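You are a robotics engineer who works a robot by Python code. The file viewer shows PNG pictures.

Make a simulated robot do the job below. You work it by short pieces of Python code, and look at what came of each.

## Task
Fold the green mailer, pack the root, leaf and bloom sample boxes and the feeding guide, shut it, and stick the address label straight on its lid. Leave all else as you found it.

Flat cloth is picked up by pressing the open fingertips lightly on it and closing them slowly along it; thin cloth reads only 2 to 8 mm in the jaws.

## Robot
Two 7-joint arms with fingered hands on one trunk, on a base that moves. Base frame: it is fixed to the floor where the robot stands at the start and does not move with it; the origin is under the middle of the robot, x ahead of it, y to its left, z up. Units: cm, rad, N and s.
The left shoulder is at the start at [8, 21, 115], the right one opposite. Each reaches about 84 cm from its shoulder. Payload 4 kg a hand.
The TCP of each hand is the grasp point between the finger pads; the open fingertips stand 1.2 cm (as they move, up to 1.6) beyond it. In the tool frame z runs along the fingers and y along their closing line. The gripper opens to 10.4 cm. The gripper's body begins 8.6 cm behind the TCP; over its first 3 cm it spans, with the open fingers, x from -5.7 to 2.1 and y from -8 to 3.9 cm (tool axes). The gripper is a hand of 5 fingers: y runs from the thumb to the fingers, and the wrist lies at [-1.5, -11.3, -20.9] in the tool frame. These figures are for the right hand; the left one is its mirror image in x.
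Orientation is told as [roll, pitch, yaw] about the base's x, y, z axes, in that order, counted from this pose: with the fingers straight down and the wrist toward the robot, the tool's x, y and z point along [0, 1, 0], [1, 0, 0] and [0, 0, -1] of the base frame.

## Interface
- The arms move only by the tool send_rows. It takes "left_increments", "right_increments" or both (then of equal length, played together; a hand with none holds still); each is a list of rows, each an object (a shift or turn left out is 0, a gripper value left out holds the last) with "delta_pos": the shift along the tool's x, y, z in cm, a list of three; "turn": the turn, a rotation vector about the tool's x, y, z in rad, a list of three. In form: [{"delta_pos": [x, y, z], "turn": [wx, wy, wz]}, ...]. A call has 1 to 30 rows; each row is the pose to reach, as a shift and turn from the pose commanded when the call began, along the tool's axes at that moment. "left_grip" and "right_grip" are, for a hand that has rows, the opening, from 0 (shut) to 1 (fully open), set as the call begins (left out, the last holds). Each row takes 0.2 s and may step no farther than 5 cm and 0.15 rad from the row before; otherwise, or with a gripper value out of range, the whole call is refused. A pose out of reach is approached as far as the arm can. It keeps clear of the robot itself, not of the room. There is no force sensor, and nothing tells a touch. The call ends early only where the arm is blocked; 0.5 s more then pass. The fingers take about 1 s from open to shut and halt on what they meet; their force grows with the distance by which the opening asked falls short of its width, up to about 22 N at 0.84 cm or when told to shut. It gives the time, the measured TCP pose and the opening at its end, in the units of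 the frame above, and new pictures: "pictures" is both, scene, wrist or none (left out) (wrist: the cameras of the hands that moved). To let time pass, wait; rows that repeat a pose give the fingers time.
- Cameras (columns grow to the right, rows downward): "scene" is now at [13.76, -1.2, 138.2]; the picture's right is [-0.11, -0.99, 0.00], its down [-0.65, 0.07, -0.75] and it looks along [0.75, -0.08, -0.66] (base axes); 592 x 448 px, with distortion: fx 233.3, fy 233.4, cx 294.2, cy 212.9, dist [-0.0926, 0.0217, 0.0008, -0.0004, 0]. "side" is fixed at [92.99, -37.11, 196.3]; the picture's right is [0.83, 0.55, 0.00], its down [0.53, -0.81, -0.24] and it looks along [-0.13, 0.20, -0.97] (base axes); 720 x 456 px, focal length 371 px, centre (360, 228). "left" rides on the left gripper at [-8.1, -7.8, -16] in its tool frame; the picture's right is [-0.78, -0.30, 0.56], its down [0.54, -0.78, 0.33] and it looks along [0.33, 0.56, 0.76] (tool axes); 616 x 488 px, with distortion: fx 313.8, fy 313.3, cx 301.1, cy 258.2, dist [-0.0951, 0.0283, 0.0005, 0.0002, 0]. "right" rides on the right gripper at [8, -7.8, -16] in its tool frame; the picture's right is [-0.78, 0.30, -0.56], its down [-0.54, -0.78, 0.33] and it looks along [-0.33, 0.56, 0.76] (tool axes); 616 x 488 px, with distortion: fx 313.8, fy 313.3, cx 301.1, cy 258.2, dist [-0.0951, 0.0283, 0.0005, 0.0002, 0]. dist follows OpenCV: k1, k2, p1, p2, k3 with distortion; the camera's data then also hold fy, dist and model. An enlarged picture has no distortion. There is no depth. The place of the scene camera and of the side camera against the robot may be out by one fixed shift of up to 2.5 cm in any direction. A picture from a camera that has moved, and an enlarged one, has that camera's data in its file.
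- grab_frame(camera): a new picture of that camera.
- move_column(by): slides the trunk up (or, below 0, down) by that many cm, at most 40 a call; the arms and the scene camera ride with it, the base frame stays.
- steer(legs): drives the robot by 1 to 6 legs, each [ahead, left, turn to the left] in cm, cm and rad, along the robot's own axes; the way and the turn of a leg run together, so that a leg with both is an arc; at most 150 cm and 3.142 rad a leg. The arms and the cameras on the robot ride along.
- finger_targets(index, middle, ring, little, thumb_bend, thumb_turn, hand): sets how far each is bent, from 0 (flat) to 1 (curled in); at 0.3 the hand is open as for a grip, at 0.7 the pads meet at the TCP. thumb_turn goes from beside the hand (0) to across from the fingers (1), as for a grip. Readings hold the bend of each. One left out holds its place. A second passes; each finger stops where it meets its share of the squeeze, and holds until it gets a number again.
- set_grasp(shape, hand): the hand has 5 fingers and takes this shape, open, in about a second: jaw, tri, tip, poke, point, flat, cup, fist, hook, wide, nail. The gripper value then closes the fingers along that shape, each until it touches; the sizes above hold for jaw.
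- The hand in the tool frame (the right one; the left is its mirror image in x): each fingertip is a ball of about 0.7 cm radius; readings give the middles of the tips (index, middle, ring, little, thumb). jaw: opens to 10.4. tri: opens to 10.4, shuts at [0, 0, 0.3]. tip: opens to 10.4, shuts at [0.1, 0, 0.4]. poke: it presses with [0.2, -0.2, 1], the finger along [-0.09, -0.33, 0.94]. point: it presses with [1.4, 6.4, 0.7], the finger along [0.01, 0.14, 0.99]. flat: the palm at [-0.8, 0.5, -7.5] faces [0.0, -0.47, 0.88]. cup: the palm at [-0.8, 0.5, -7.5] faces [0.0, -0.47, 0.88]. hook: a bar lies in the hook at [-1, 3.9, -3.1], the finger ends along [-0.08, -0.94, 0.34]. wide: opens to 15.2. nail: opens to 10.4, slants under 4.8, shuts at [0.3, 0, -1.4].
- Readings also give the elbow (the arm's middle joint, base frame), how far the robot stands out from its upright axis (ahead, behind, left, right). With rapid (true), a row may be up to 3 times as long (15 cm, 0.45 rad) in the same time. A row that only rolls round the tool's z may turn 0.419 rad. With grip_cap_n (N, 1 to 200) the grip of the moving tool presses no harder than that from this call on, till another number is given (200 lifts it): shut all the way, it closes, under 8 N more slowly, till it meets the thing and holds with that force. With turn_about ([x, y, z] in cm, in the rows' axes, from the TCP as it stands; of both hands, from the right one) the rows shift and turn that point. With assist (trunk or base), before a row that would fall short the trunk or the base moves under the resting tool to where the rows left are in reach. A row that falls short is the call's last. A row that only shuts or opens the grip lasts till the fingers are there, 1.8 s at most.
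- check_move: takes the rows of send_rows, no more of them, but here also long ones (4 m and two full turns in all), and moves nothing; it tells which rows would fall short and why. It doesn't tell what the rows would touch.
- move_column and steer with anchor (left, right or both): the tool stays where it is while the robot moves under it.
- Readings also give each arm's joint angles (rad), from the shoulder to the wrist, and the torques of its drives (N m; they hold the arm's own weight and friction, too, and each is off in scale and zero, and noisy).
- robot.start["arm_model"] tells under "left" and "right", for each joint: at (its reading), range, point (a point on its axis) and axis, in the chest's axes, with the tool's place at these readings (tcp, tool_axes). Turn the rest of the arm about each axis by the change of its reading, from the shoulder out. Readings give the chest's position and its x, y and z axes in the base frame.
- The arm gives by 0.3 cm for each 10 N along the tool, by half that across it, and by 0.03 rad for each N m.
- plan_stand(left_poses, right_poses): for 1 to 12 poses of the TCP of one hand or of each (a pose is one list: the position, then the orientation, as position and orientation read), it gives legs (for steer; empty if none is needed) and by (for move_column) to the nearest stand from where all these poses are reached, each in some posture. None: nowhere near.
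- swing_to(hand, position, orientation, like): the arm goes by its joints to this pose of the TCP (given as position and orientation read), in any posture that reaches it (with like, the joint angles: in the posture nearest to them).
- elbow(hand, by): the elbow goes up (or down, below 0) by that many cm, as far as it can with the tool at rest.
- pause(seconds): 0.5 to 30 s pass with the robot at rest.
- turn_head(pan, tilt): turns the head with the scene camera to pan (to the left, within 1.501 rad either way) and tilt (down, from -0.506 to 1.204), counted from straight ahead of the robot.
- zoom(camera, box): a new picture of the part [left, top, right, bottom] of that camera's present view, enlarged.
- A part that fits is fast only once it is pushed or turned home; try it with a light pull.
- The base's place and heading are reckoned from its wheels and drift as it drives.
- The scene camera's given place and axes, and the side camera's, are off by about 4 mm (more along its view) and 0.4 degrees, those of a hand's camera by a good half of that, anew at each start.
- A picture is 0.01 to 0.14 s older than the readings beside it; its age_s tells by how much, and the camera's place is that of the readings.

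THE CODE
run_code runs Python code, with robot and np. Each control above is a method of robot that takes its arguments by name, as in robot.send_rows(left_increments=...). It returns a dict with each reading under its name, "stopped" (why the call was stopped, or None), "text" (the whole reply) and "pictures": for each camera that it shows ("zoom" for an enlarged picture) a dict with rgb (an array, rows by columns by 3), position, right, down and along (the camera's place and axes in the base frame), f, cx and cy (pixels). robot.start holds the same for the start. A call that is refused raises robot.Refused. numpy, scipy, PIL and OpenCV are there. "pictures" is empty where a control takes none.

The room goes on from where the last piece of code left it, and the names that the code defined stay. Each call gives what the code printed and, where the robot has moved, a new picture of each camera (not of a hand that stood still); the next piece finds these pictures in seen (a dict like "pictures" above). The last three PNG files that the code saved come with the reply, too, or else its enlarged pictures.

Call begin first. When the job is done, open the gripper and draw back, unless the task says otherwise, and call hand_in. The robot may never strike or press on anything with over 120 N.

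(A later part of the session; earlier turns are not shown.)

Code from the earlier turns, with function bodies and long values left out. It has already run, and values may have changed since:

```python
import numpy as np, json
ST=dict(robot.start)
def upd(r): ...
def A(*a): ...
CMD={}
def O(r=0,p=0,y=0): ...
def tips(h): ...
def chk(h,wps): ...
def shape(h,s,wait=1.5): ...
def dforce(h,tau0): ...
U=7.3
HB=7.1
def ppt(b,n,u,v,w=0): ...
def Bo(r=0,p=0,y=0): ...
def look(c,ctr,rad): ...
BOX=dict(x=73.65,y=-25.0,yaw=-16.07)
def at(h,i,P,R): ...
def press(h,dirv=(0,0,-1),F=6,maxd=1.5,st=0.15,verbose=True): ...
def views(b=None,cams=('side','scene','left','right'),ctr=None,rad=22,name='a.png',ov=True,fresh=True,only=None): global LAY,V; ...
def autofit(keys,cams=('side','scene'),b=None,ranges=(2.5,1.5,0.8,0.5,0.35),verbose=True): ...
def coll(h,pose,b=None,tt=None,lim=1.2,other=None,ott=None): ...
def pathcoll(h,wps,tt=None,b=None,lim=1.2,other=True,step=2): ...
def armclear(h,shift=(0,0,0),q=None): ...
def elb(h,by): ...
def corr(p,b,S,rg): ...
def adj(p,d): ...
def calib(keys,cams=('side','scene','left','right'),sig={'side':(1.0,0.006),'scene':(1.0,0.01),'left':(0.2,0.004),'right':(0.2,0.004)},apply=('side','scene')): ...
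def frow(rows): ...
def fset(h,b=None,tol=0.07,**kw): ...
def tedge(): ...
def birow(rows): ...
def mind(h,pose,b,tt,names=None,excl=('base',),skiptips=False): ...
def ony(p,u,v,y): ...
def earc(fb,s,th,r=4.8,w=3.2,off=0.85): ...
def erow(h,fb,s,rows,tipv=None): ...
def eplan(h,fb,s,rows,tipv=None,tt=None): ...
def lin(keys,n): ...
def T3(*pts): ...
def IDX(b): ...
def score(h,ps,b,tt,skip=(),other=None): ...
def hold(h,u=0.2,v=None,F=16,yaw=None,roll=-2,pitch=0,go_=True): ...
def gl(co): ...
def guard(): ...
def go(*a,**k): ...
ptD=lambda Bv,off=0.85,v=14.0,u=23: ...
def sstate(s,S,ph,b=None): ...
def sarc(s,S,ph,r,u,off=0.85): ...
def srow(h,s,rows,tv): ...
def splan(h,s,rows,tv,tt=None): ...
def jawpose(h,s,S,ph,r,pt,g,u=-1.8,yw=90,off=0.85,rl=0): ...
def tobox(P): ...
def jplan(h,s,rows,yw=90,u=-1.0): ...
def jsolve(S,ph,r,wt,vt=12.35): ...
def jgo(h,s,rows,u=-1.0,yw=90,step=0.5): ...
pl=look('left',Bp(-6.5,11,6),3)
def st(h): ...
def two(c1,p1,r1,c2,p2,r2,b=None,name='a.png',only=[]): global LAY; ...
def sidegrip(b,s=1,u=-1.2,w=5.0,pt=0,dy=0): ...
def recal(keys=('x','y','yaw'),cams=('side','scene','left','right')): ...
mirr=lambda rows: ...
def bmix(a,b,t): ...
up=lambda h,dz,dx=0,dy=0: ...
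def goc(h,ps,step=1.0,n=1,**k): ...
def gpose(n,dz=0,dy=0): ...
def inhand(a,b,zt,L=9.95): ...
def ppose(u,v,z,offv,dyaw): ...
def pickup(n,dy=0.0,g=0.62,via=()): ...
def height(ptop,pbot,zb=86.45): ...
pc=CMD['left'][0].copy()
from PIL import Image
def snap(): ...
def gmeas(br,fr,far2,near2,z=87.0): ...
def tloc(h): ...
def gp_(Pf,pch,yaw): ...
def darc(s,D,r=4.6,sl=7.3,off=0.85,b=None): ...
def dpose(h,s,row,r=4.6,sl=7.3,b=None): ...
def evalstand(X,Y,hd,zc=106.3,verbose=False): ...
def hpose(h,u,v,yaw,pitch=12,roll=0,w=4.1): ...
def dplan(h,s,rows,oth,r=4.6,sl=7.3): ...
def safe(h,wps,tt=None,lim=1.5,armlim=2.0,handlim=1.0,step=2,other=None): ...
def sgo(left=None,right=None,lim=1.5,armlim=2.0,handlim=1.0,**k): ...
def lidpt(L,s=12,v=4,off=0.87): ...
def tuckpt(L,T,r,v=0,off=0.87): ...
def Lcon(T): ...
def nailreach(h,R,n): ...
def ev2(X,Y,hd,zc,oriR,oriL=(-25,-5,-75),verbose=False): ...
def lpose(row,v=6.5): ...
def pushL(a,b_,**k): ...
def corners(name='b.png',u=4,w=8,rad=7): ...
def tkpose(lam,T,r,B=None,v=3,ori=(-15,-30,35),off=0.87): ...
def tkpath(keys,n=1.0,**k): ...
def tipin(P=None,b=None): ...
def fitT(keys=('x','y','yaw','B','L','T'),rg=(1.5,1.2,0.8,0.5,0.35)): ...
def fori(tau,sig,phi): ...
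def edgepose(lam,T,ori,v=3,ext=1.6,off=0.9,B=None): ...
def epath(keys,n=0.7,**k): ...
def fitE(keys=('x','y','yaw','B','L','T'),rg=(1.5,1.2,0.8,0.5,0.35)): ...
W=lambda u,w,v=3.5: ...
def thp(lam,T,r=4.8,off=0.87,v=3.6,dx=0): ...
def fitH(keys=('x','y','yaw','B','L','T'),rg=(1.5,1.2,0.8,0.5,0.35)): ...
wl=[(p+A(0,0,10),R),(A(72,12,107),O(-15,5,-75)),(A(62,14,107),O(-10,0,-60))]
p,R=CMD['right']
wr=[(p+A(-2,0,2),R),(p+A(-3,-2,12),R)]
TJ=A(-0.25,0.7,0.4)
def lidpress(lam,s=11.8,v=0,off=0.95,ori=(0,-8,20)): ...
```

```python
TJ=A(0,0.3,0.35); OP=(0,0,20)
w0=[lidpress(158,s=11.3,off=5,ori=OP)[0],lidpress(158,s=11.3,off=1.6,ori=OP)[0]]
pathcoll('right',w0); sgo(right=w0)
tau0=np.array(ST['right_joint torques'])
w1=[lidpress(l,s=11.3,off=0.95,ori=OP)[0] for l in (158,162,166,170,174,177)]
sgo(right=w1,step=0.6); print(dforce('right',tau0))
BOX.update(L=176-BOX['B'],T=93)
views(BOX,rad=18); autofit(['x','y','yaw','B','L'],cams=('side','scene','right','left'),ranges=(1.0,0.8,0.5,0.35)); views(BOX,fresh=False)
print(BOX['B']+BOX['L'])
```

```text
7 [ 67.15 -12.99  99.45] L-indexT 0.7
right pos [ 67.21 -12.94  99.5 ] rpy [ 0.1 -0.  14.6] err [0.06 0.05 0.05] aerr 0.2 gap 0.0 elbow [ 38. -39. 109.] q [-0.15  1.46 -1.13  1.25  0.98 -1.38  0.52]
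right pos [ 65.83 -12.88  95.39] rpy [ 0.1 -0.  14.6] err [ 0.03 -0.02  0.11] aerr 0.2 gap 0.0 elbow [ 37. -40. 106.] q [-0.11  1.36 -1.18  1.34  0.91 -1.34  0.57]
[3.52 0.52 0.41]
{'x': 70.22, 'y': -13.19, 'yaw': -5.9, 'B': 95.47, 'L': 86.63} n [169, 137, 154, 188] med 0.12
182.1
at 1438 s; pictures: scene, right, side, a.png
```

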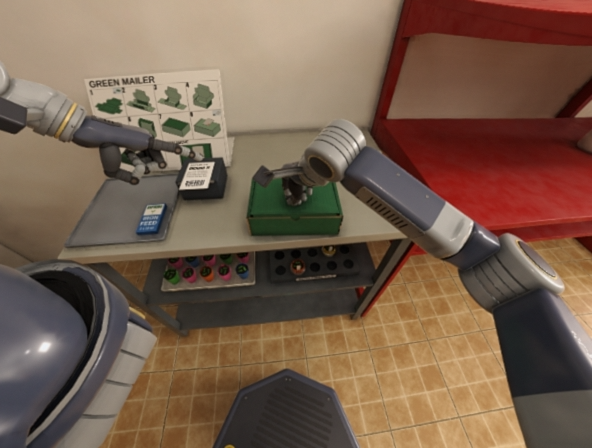

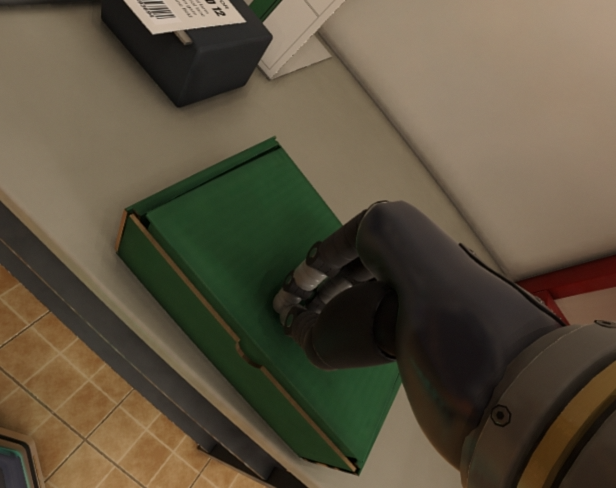

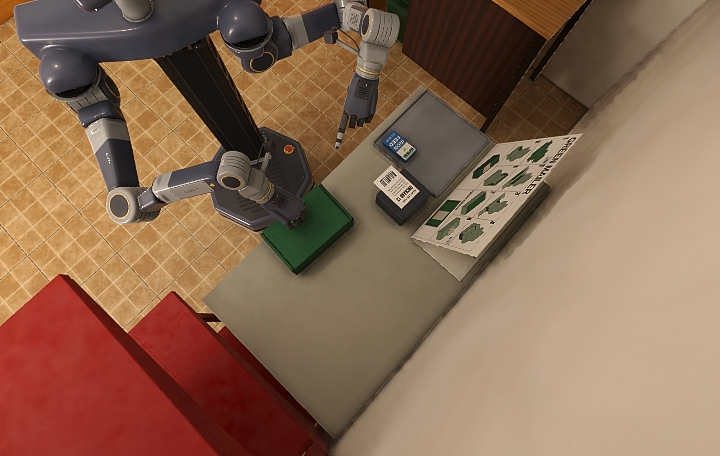

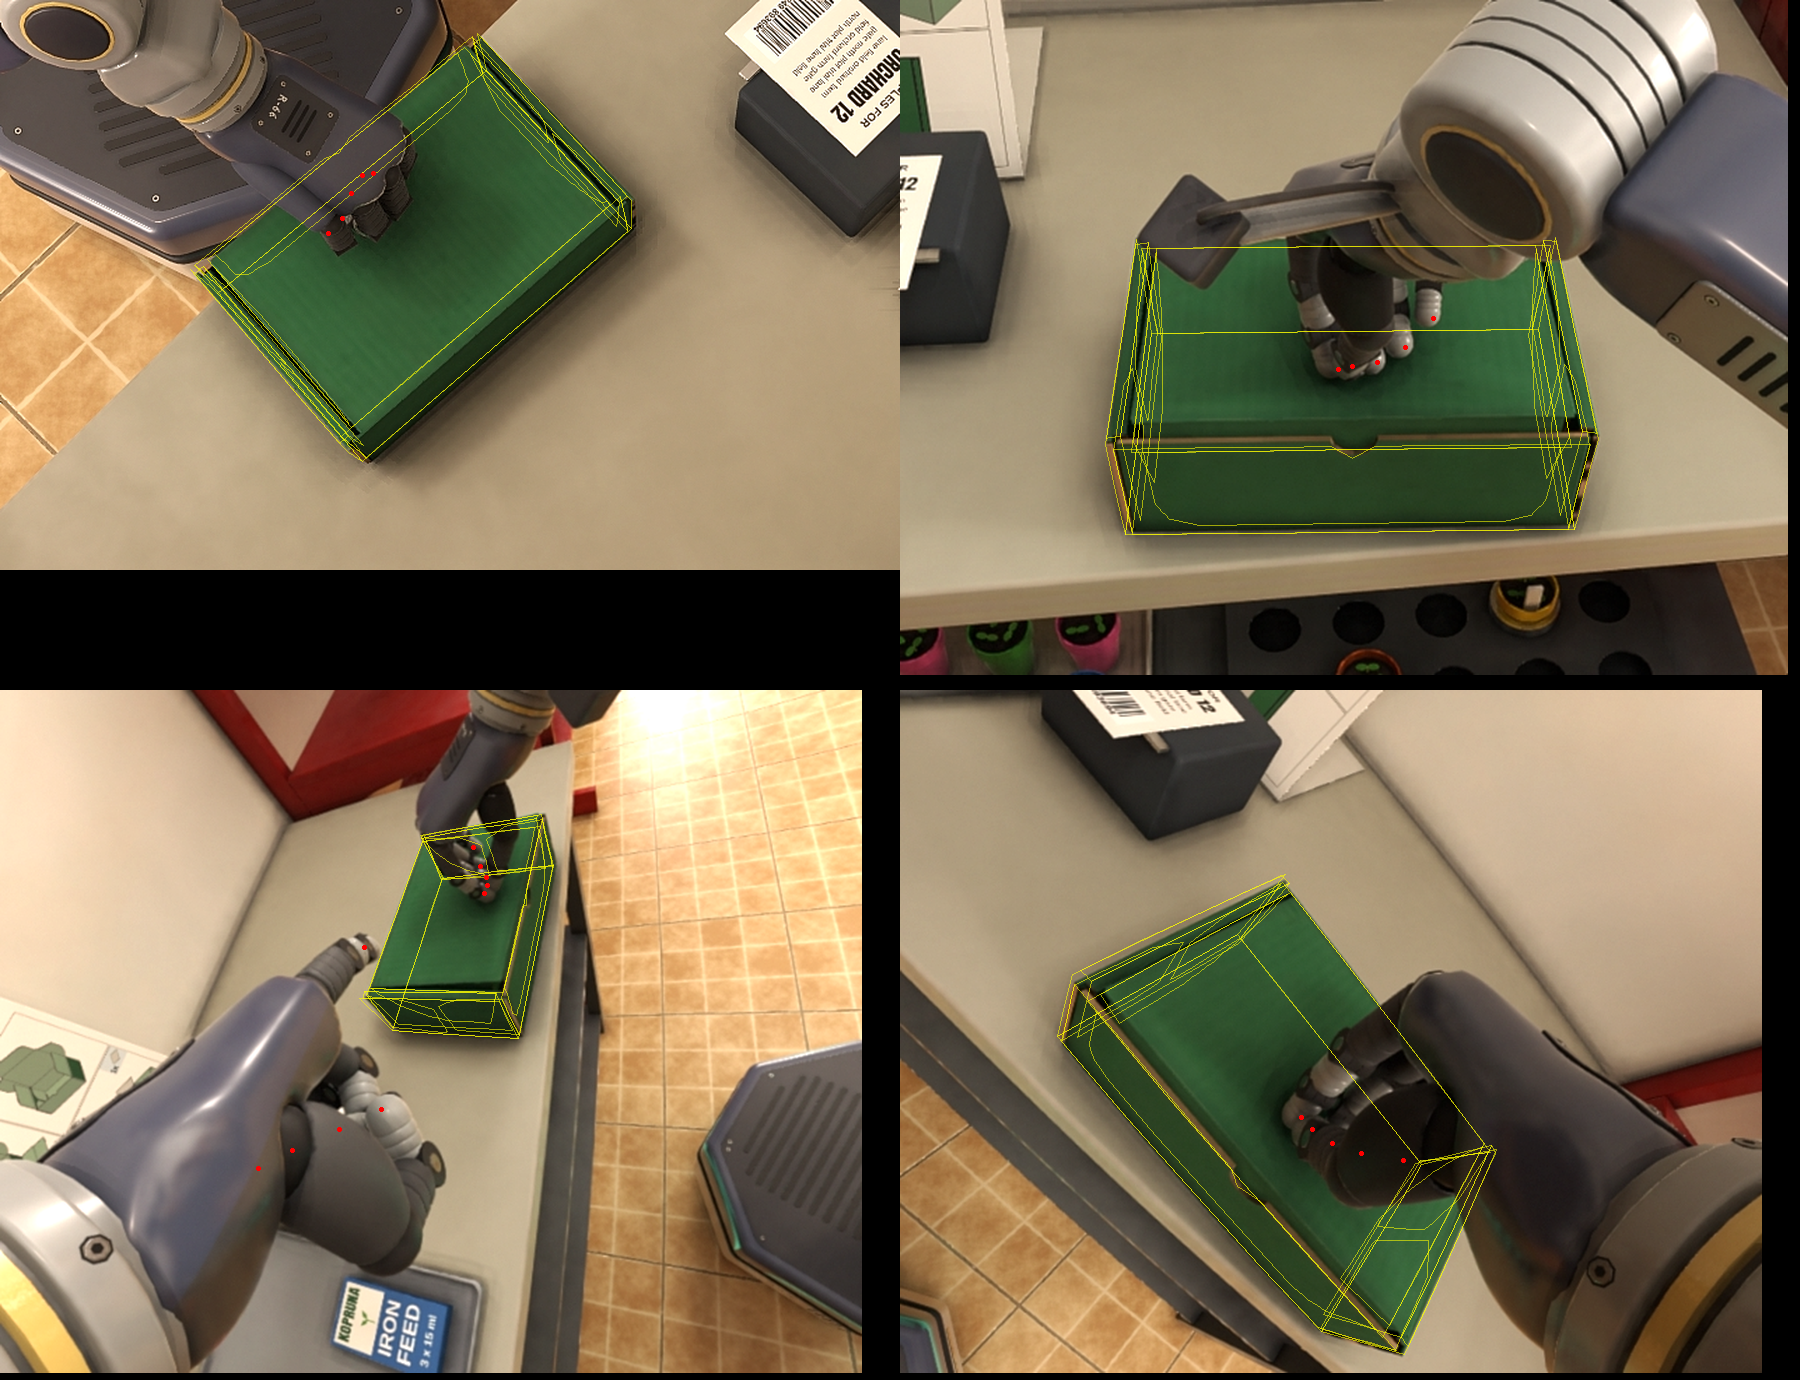

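```python
BOX.update(x=70.44,y=-13.19,yaw=-5.4,B=93,L=87,T=90)
log=press('right',(0,0,-1),F=14,maxd=2.0,st=0.2)
print(tobox(tips('right')[0]),tobox(tips('right')[1]))
views(BOX,rad=16,ov=False)
```

```text
right press [(0.2, 2.1), (0.4, 2.5), (0.6, 1.7), (0.8, 1.0), (1.0, 1.0), (1.2, 1.0), (1.4, 4.0), (1.6, 5.9), (1.8, 10.4), (2.0, 14.0)] tips z [93.68 93.86 94.01 95.31 94.  ]
[-4.4   0.77  7.38] [-4.15 -1.02  7.56]
at 1443 s; pictures: scene, right, side, a.png
```

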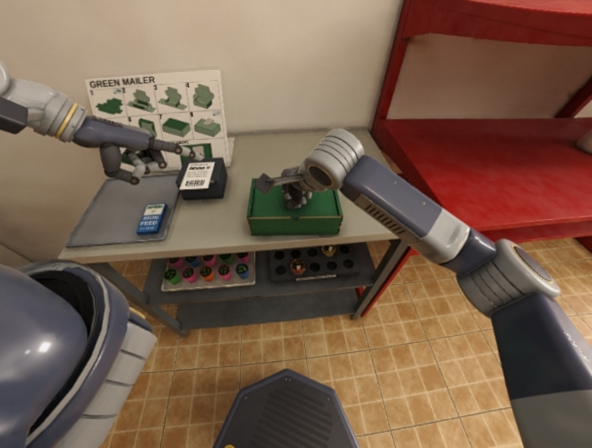

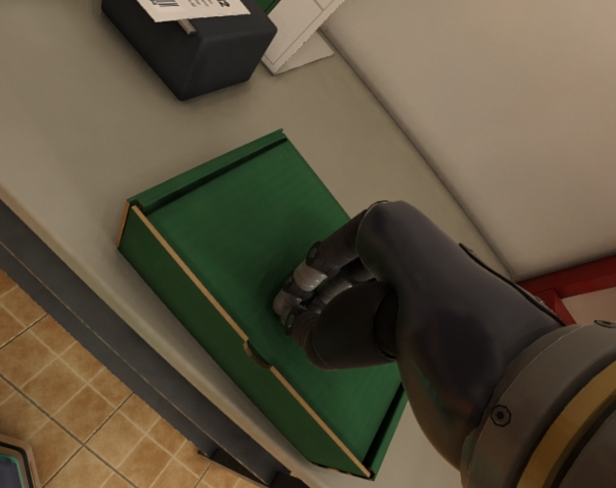

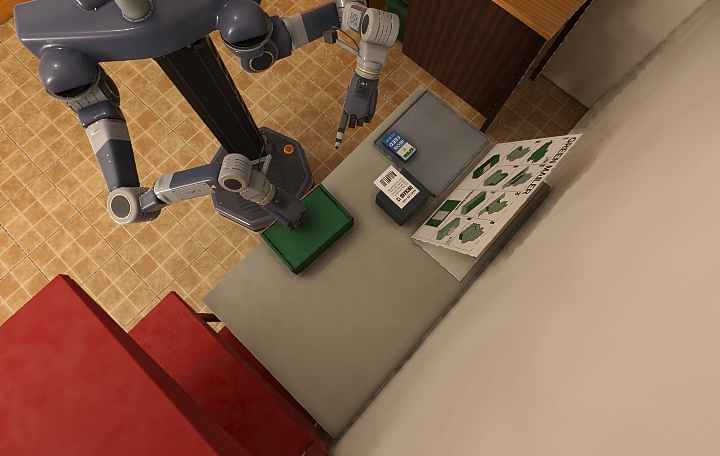

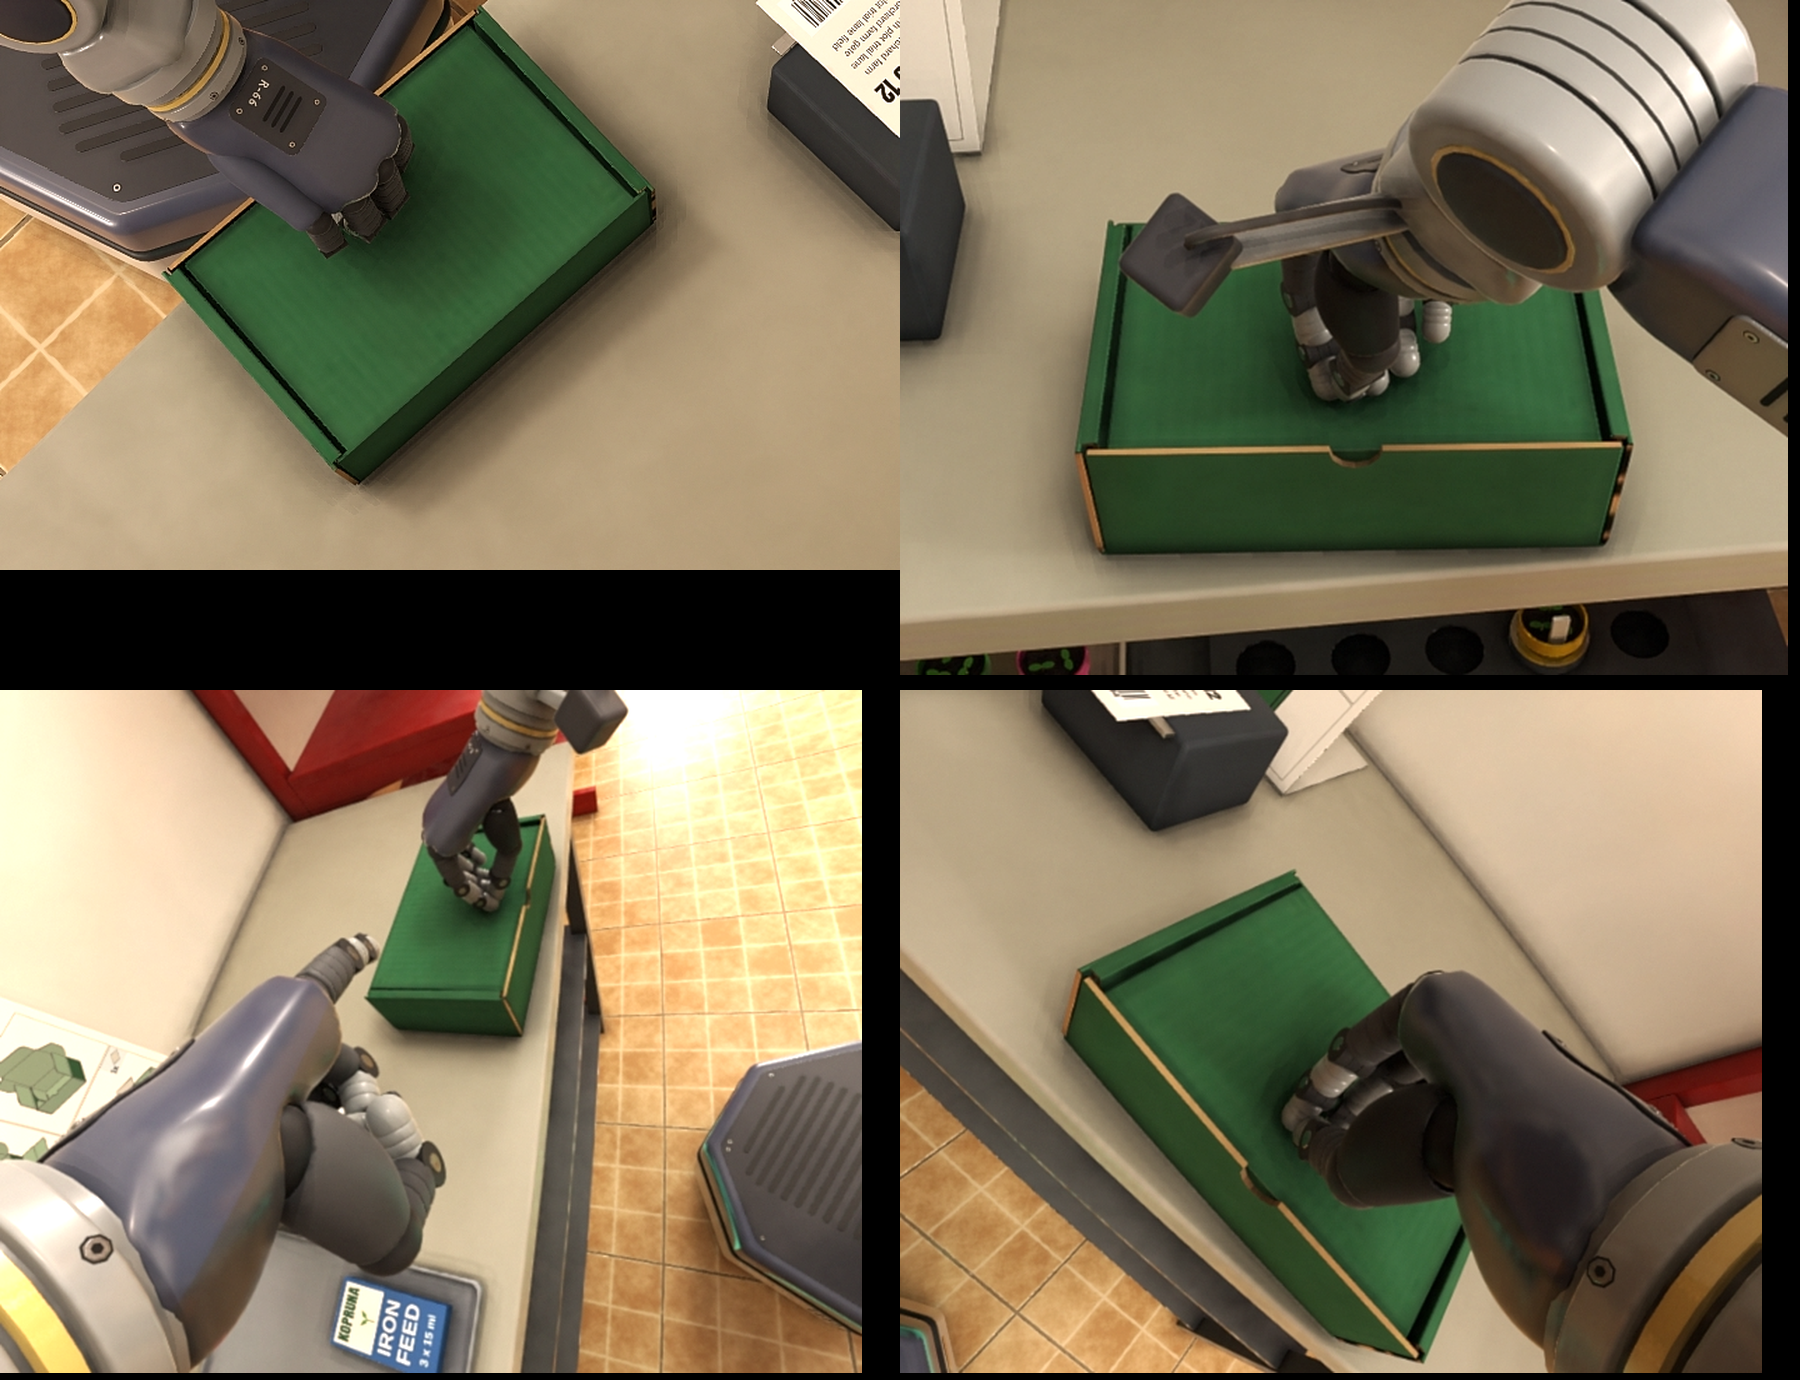

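```python
p,R=CMD['right']
sgo(right=[(p+A(0,0,1.5),R)],step=0.4); sgo(right=[(p+A(0,0,6),R),(p+A(-12,-8,9),O(0,-15,15))])
upd(robot.pause(seconds=3))
views(BOX,rad=16,ov=False)
```

```text
right pos [ 65.7  -12.83  94.88] rpy [ 0.1  0.1 14.8] err [-0.1   0.03  0.1 ] aerr 0.1 gap 0.0 elbow [ 37. -40. 106.] q [-0.1   1.36 -1.19  1.34  0.92 -1.33  0.57]
right pos [ 54.06 -20.71 102.42] rpy [  0.1 -14.9  14.9] err [0.26 0.15 0.14] aerr 0.2 gap 0.0 elbow [ 28. -49. 104.] q [ 0.39  1.28 -1.09  2.05  0.9  -1.43  0.67]
at 1449 s; pictures: scene, right, side, a.png
```

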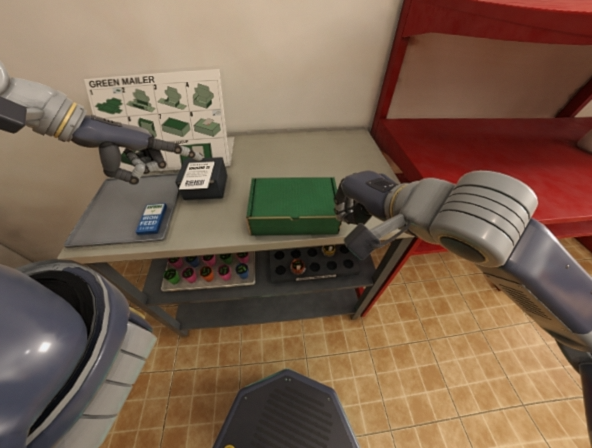

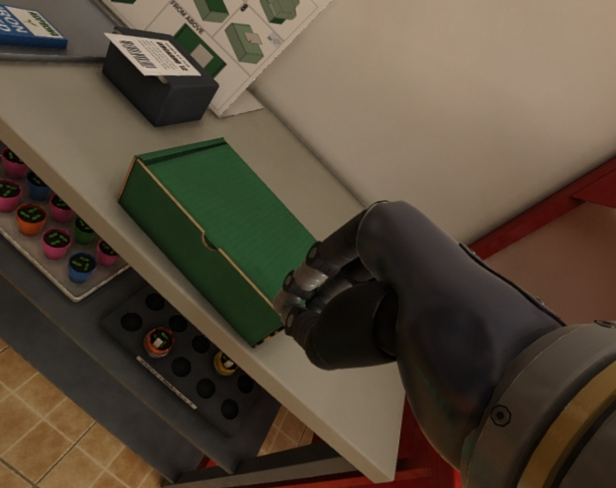

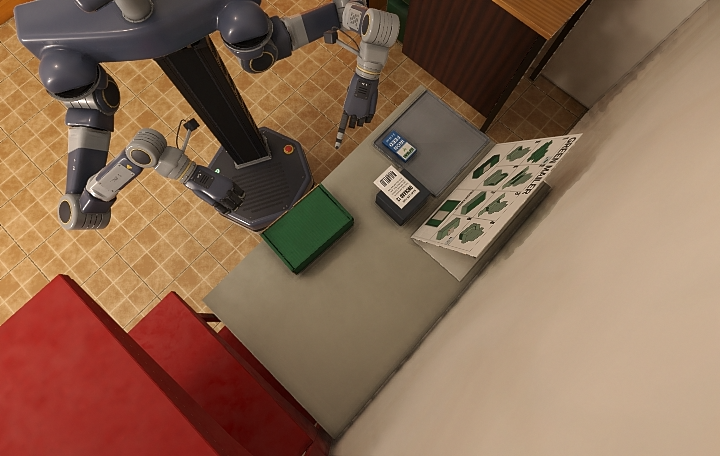

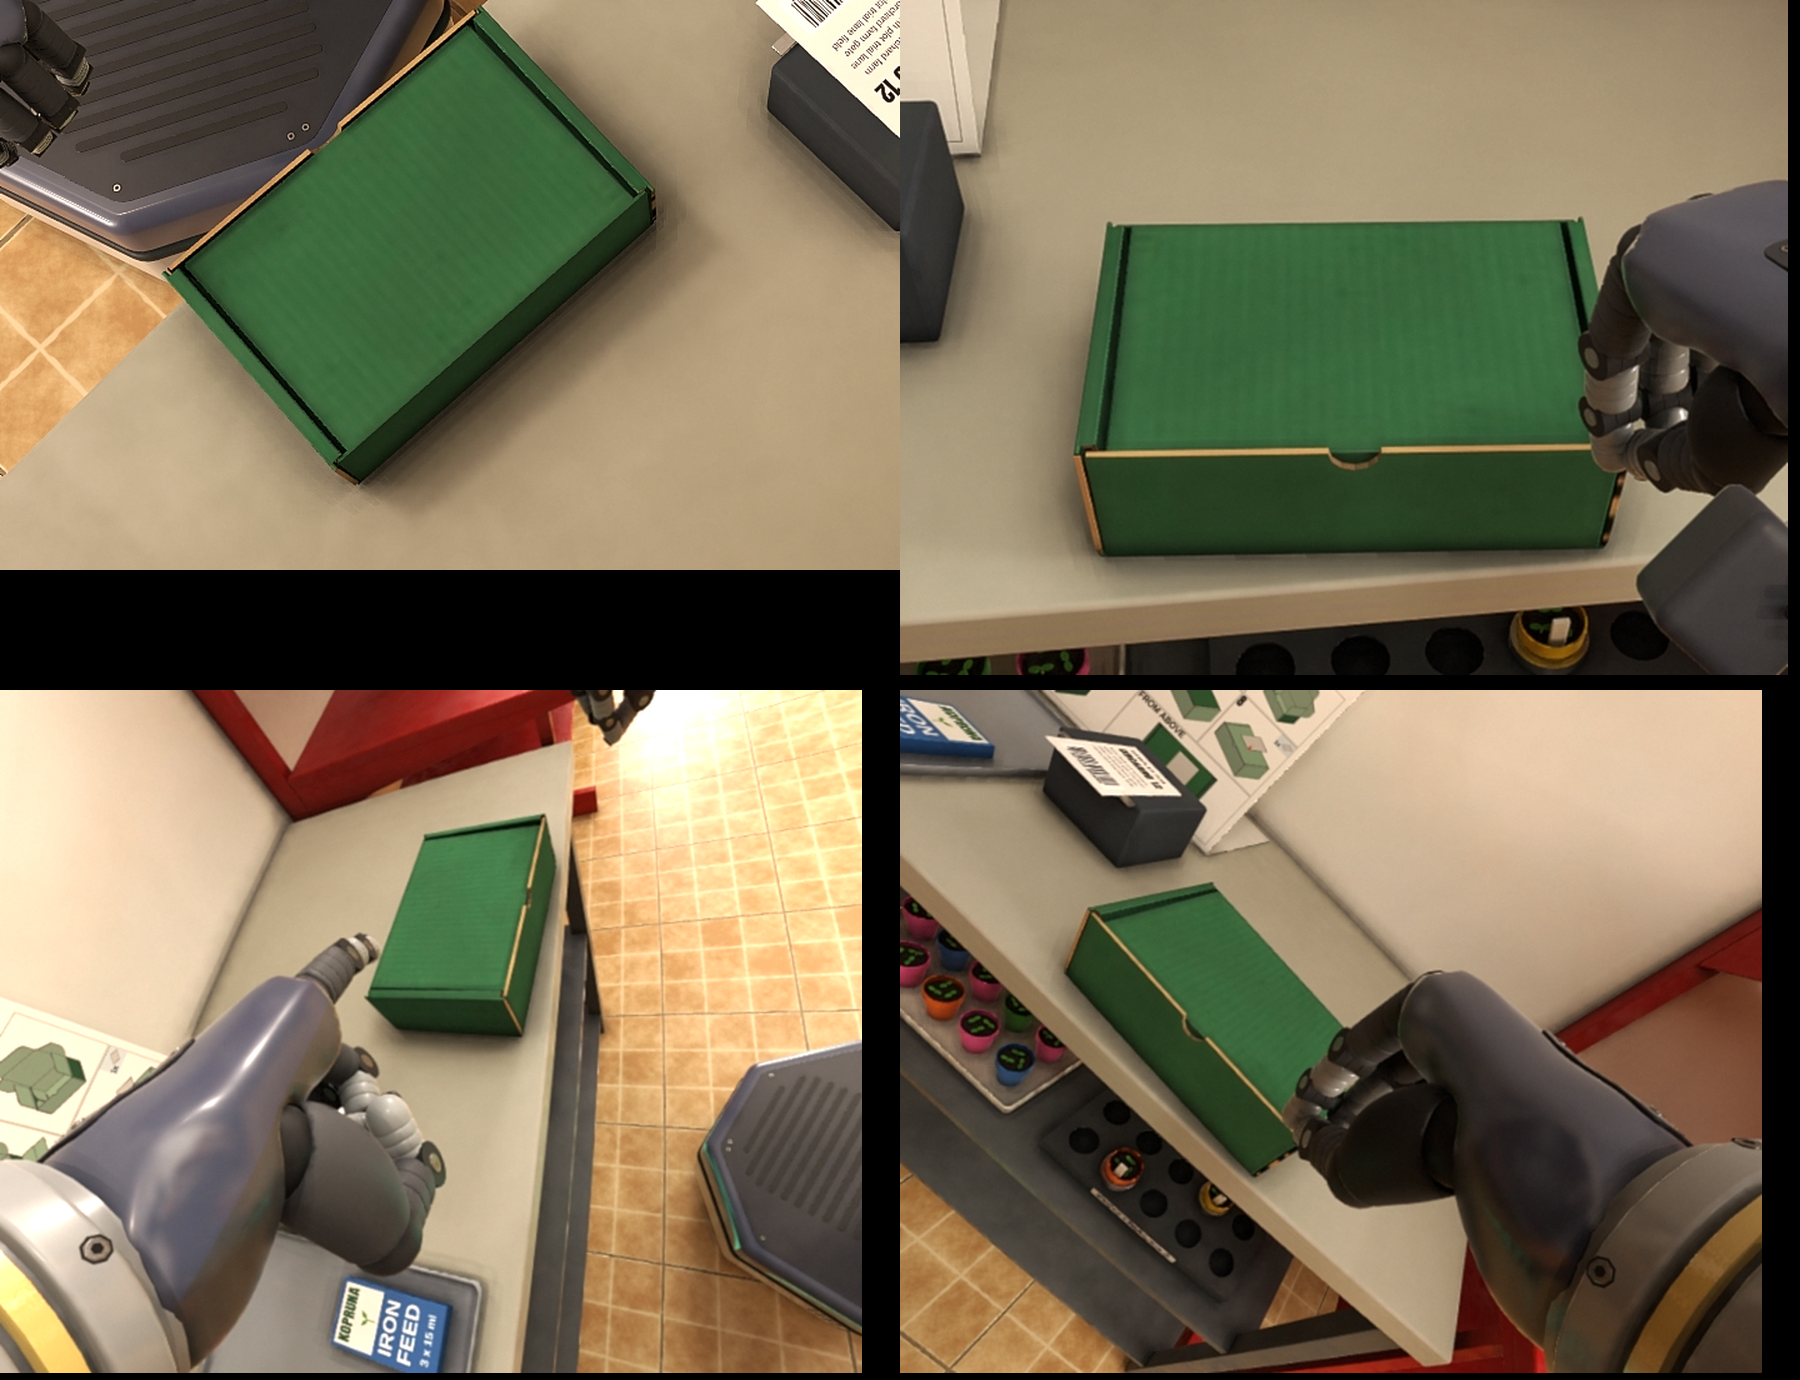

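```python
p,R=CMD['left']; sgo(left=[(A(52,26,104),O(-10,0,-45))])
shape('left','jaw',wait=1.0)
pc=look('scene',A(100,22,98),22); Image.fromarray(np.asarray(pc['rgb'])).resize((1480,1120),Image.LANCZOS).save('a.png')
ps_=look('side',A(98,18,95),16); Image.fromarray(np.asarray(ps_['rgb'])).resize((1440,912),Image.LANCZOS).save('b.png')
pl=look('side',A(82,13,93),10); Image.fromarray(np.asarray(pl['rgb'])).resize((1440,912),Image.LANCZOS).save('c.png')
```

```text
left hand would fall short: row 4, 5, 6 (row 4: joint 1, 6 at its end (1 is at the shoulder); short by 2.3 cm and 0.035 rad; the last pose is in reach with the trunk moved by 5.0 cm; with assist the robot looks for a place from which the rows are in reach)
left fingertips at the last pose, as now bent (base frame): [[60.6, 8.3, 106.7], [56.9, 17.9, 108.5], [58.1, 19.1, 109.1], [59.1, 20.0, 109.5], [55.6, 16.9, 108.2]]
Traceback (most recent call last):
  File "code276", line 1, in <module>
    p,R=CMD['left']; sgo(left=[(A(52,26,104),O(-10,0,-45))])
                     ~~~^^^^^^^^^^^^^^^^^^^^^^^^^^^^^^^^^^^^
  File "code217", line 24, in sgo
    return go(left=left,right=right,**k)
  File "code91", line 8, in go
    guard(); return _go0(*a,**k)
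                    ~~~~^^^^^^^^
  File "code17", line 14, in go
    if 'fall short' in t: print(t); raise Stop('would fall short')
                                    ^^^^^^^^^^^^^^^^^^^^^^^^^^^^^^
Stop: would fall short
at 1449 s; pictures: scene, side
```

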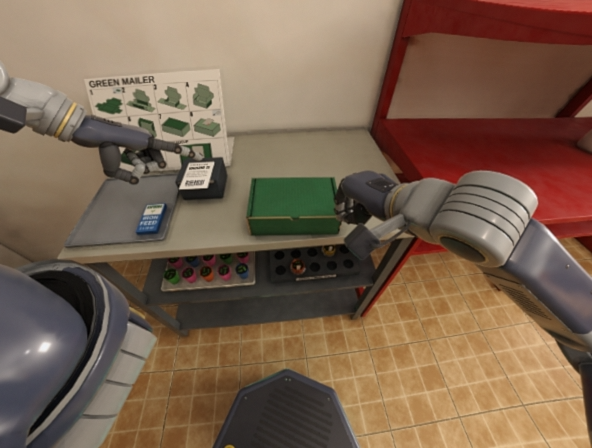

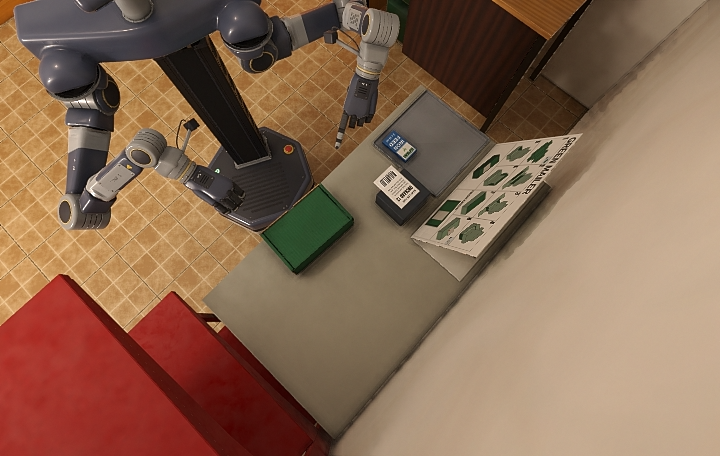

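```python
sgo(left=[(A(50,8,98),O(-5,-15,-40))])
shape('left','jaw',wait=1.0)
pc=look('scene',A(100,22,98),22); Image.fromarray(np.asarray(pc['rgb'])).resize((1480,1120),Image.LANCZOS).save('a.png')
ps_=look('side',A(98,18,95),16); Image.fromarray(np.asarray(ps_['rgb'])).resize((1440,912),Image.LANCZOS).save('b.png')
pl=look('side',A(82,13,93),10); Image.fromarray(np.asarray(pl['rgb'])).resize((1440,912),Image.LANCZOS).save('c.png')
```

```text
left hand would fall short: row 6 (row 6: joint 1, 6 at its end (1 is at the shoulder); short by 1.6 cm and 0.052 rad; the last pose is in reach with the trunk moved by -5.0 cm; with assist the robot looks for a place from which the rows are in reach)
left fingertips at the last pose, as now bent (base frame): [[55.4, -8.0, 103.1], [50.6, 1.3, 102.4], [51.5, 2.7, 103.1], [52.3, 3.8, 103.5], [49.5, 0.1, 102.0]]
Traceback (most recent call last):
  File "code277", line 1, in <module>
    sgo(left=[(A(50,8,98),O(-5,-15,-40))])
    ~~~^^^^^^^^^^^^^^^^^^^^^^^^^^^^^^^^^^^
  File "code217", line 24, in sgo
    return go(left=left,right=right,**k)
  File "code91", line 8, in go
    guard(); return _go0(*a,**k)
                    ~~~~^^^^^^^^
  File "code17", line 14, in go
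    if 'fall short' in t: print(t); raise Stop('would fall short')
                                    ^^^^^^^^^^^^^^^^^^^^^^^^^^^^^^
Stop: would fall short
at 1449 s; pictures: scene, side
```

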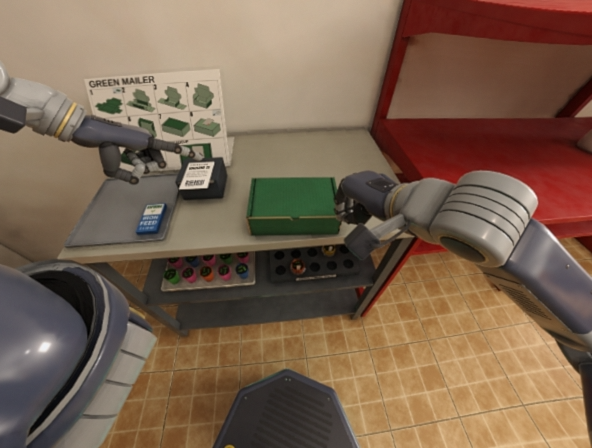

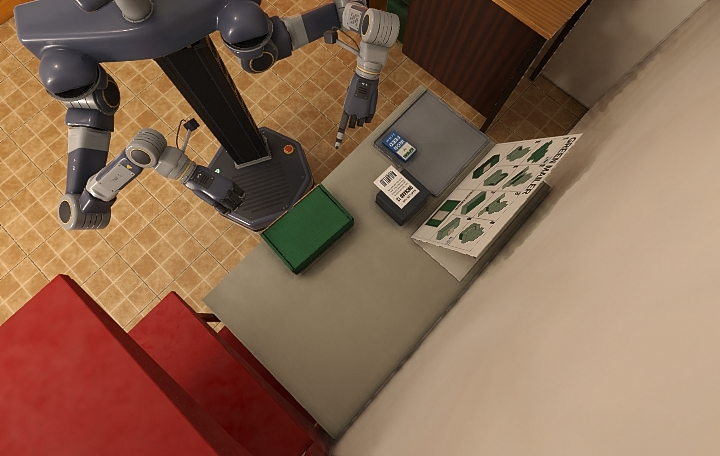

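```python
for c in [(A(52,3,96),O(-8,-15,-50)),(A(53,2,97),O(-10,-10,-60)),(A(55,4,99),O(-10,-5,-60))]:
    t=chk('left',[c]); print(t[:60])
    if t.startswith('every'):
        pathcoll('left',[c]); sgo(left=[c]); break
shape('left','jaw',wait=1.0)
pc=look('scene',A(100,22,98),22); Image.fromarray(np.asarray(pc['rgb'])).resize((1480,1120),Image.LANCZOS).save('a.png')
ps_=look('side',A(98,18,95),16); Image.fromarray(np.asarray(ps_['rgb'])).resize((1440,912),Image.LANCZOS).save('b.png')
pl=look('side',A(82,13,93),10); Image.fromarray(np.asarray(pl['rgb'])).resize((1440,912),Image.LANCZOS).save('c.png')
```

```text
every row is in reach
left fingertips at the last pose, as n
left pos [52.    3.03 96.09] rpy [ -8.  -14.8 -50. ] err [-0.    0.03  0.09] aerr 0.2 gap 8.55 elbow [34. 20. 85.] q [ 1.77  0.38 -0.73  2.5   1.43 -1.95 -0.2 ]
at 1453 s; pictures: scene, left, side, a.png, b.png, c.png
```

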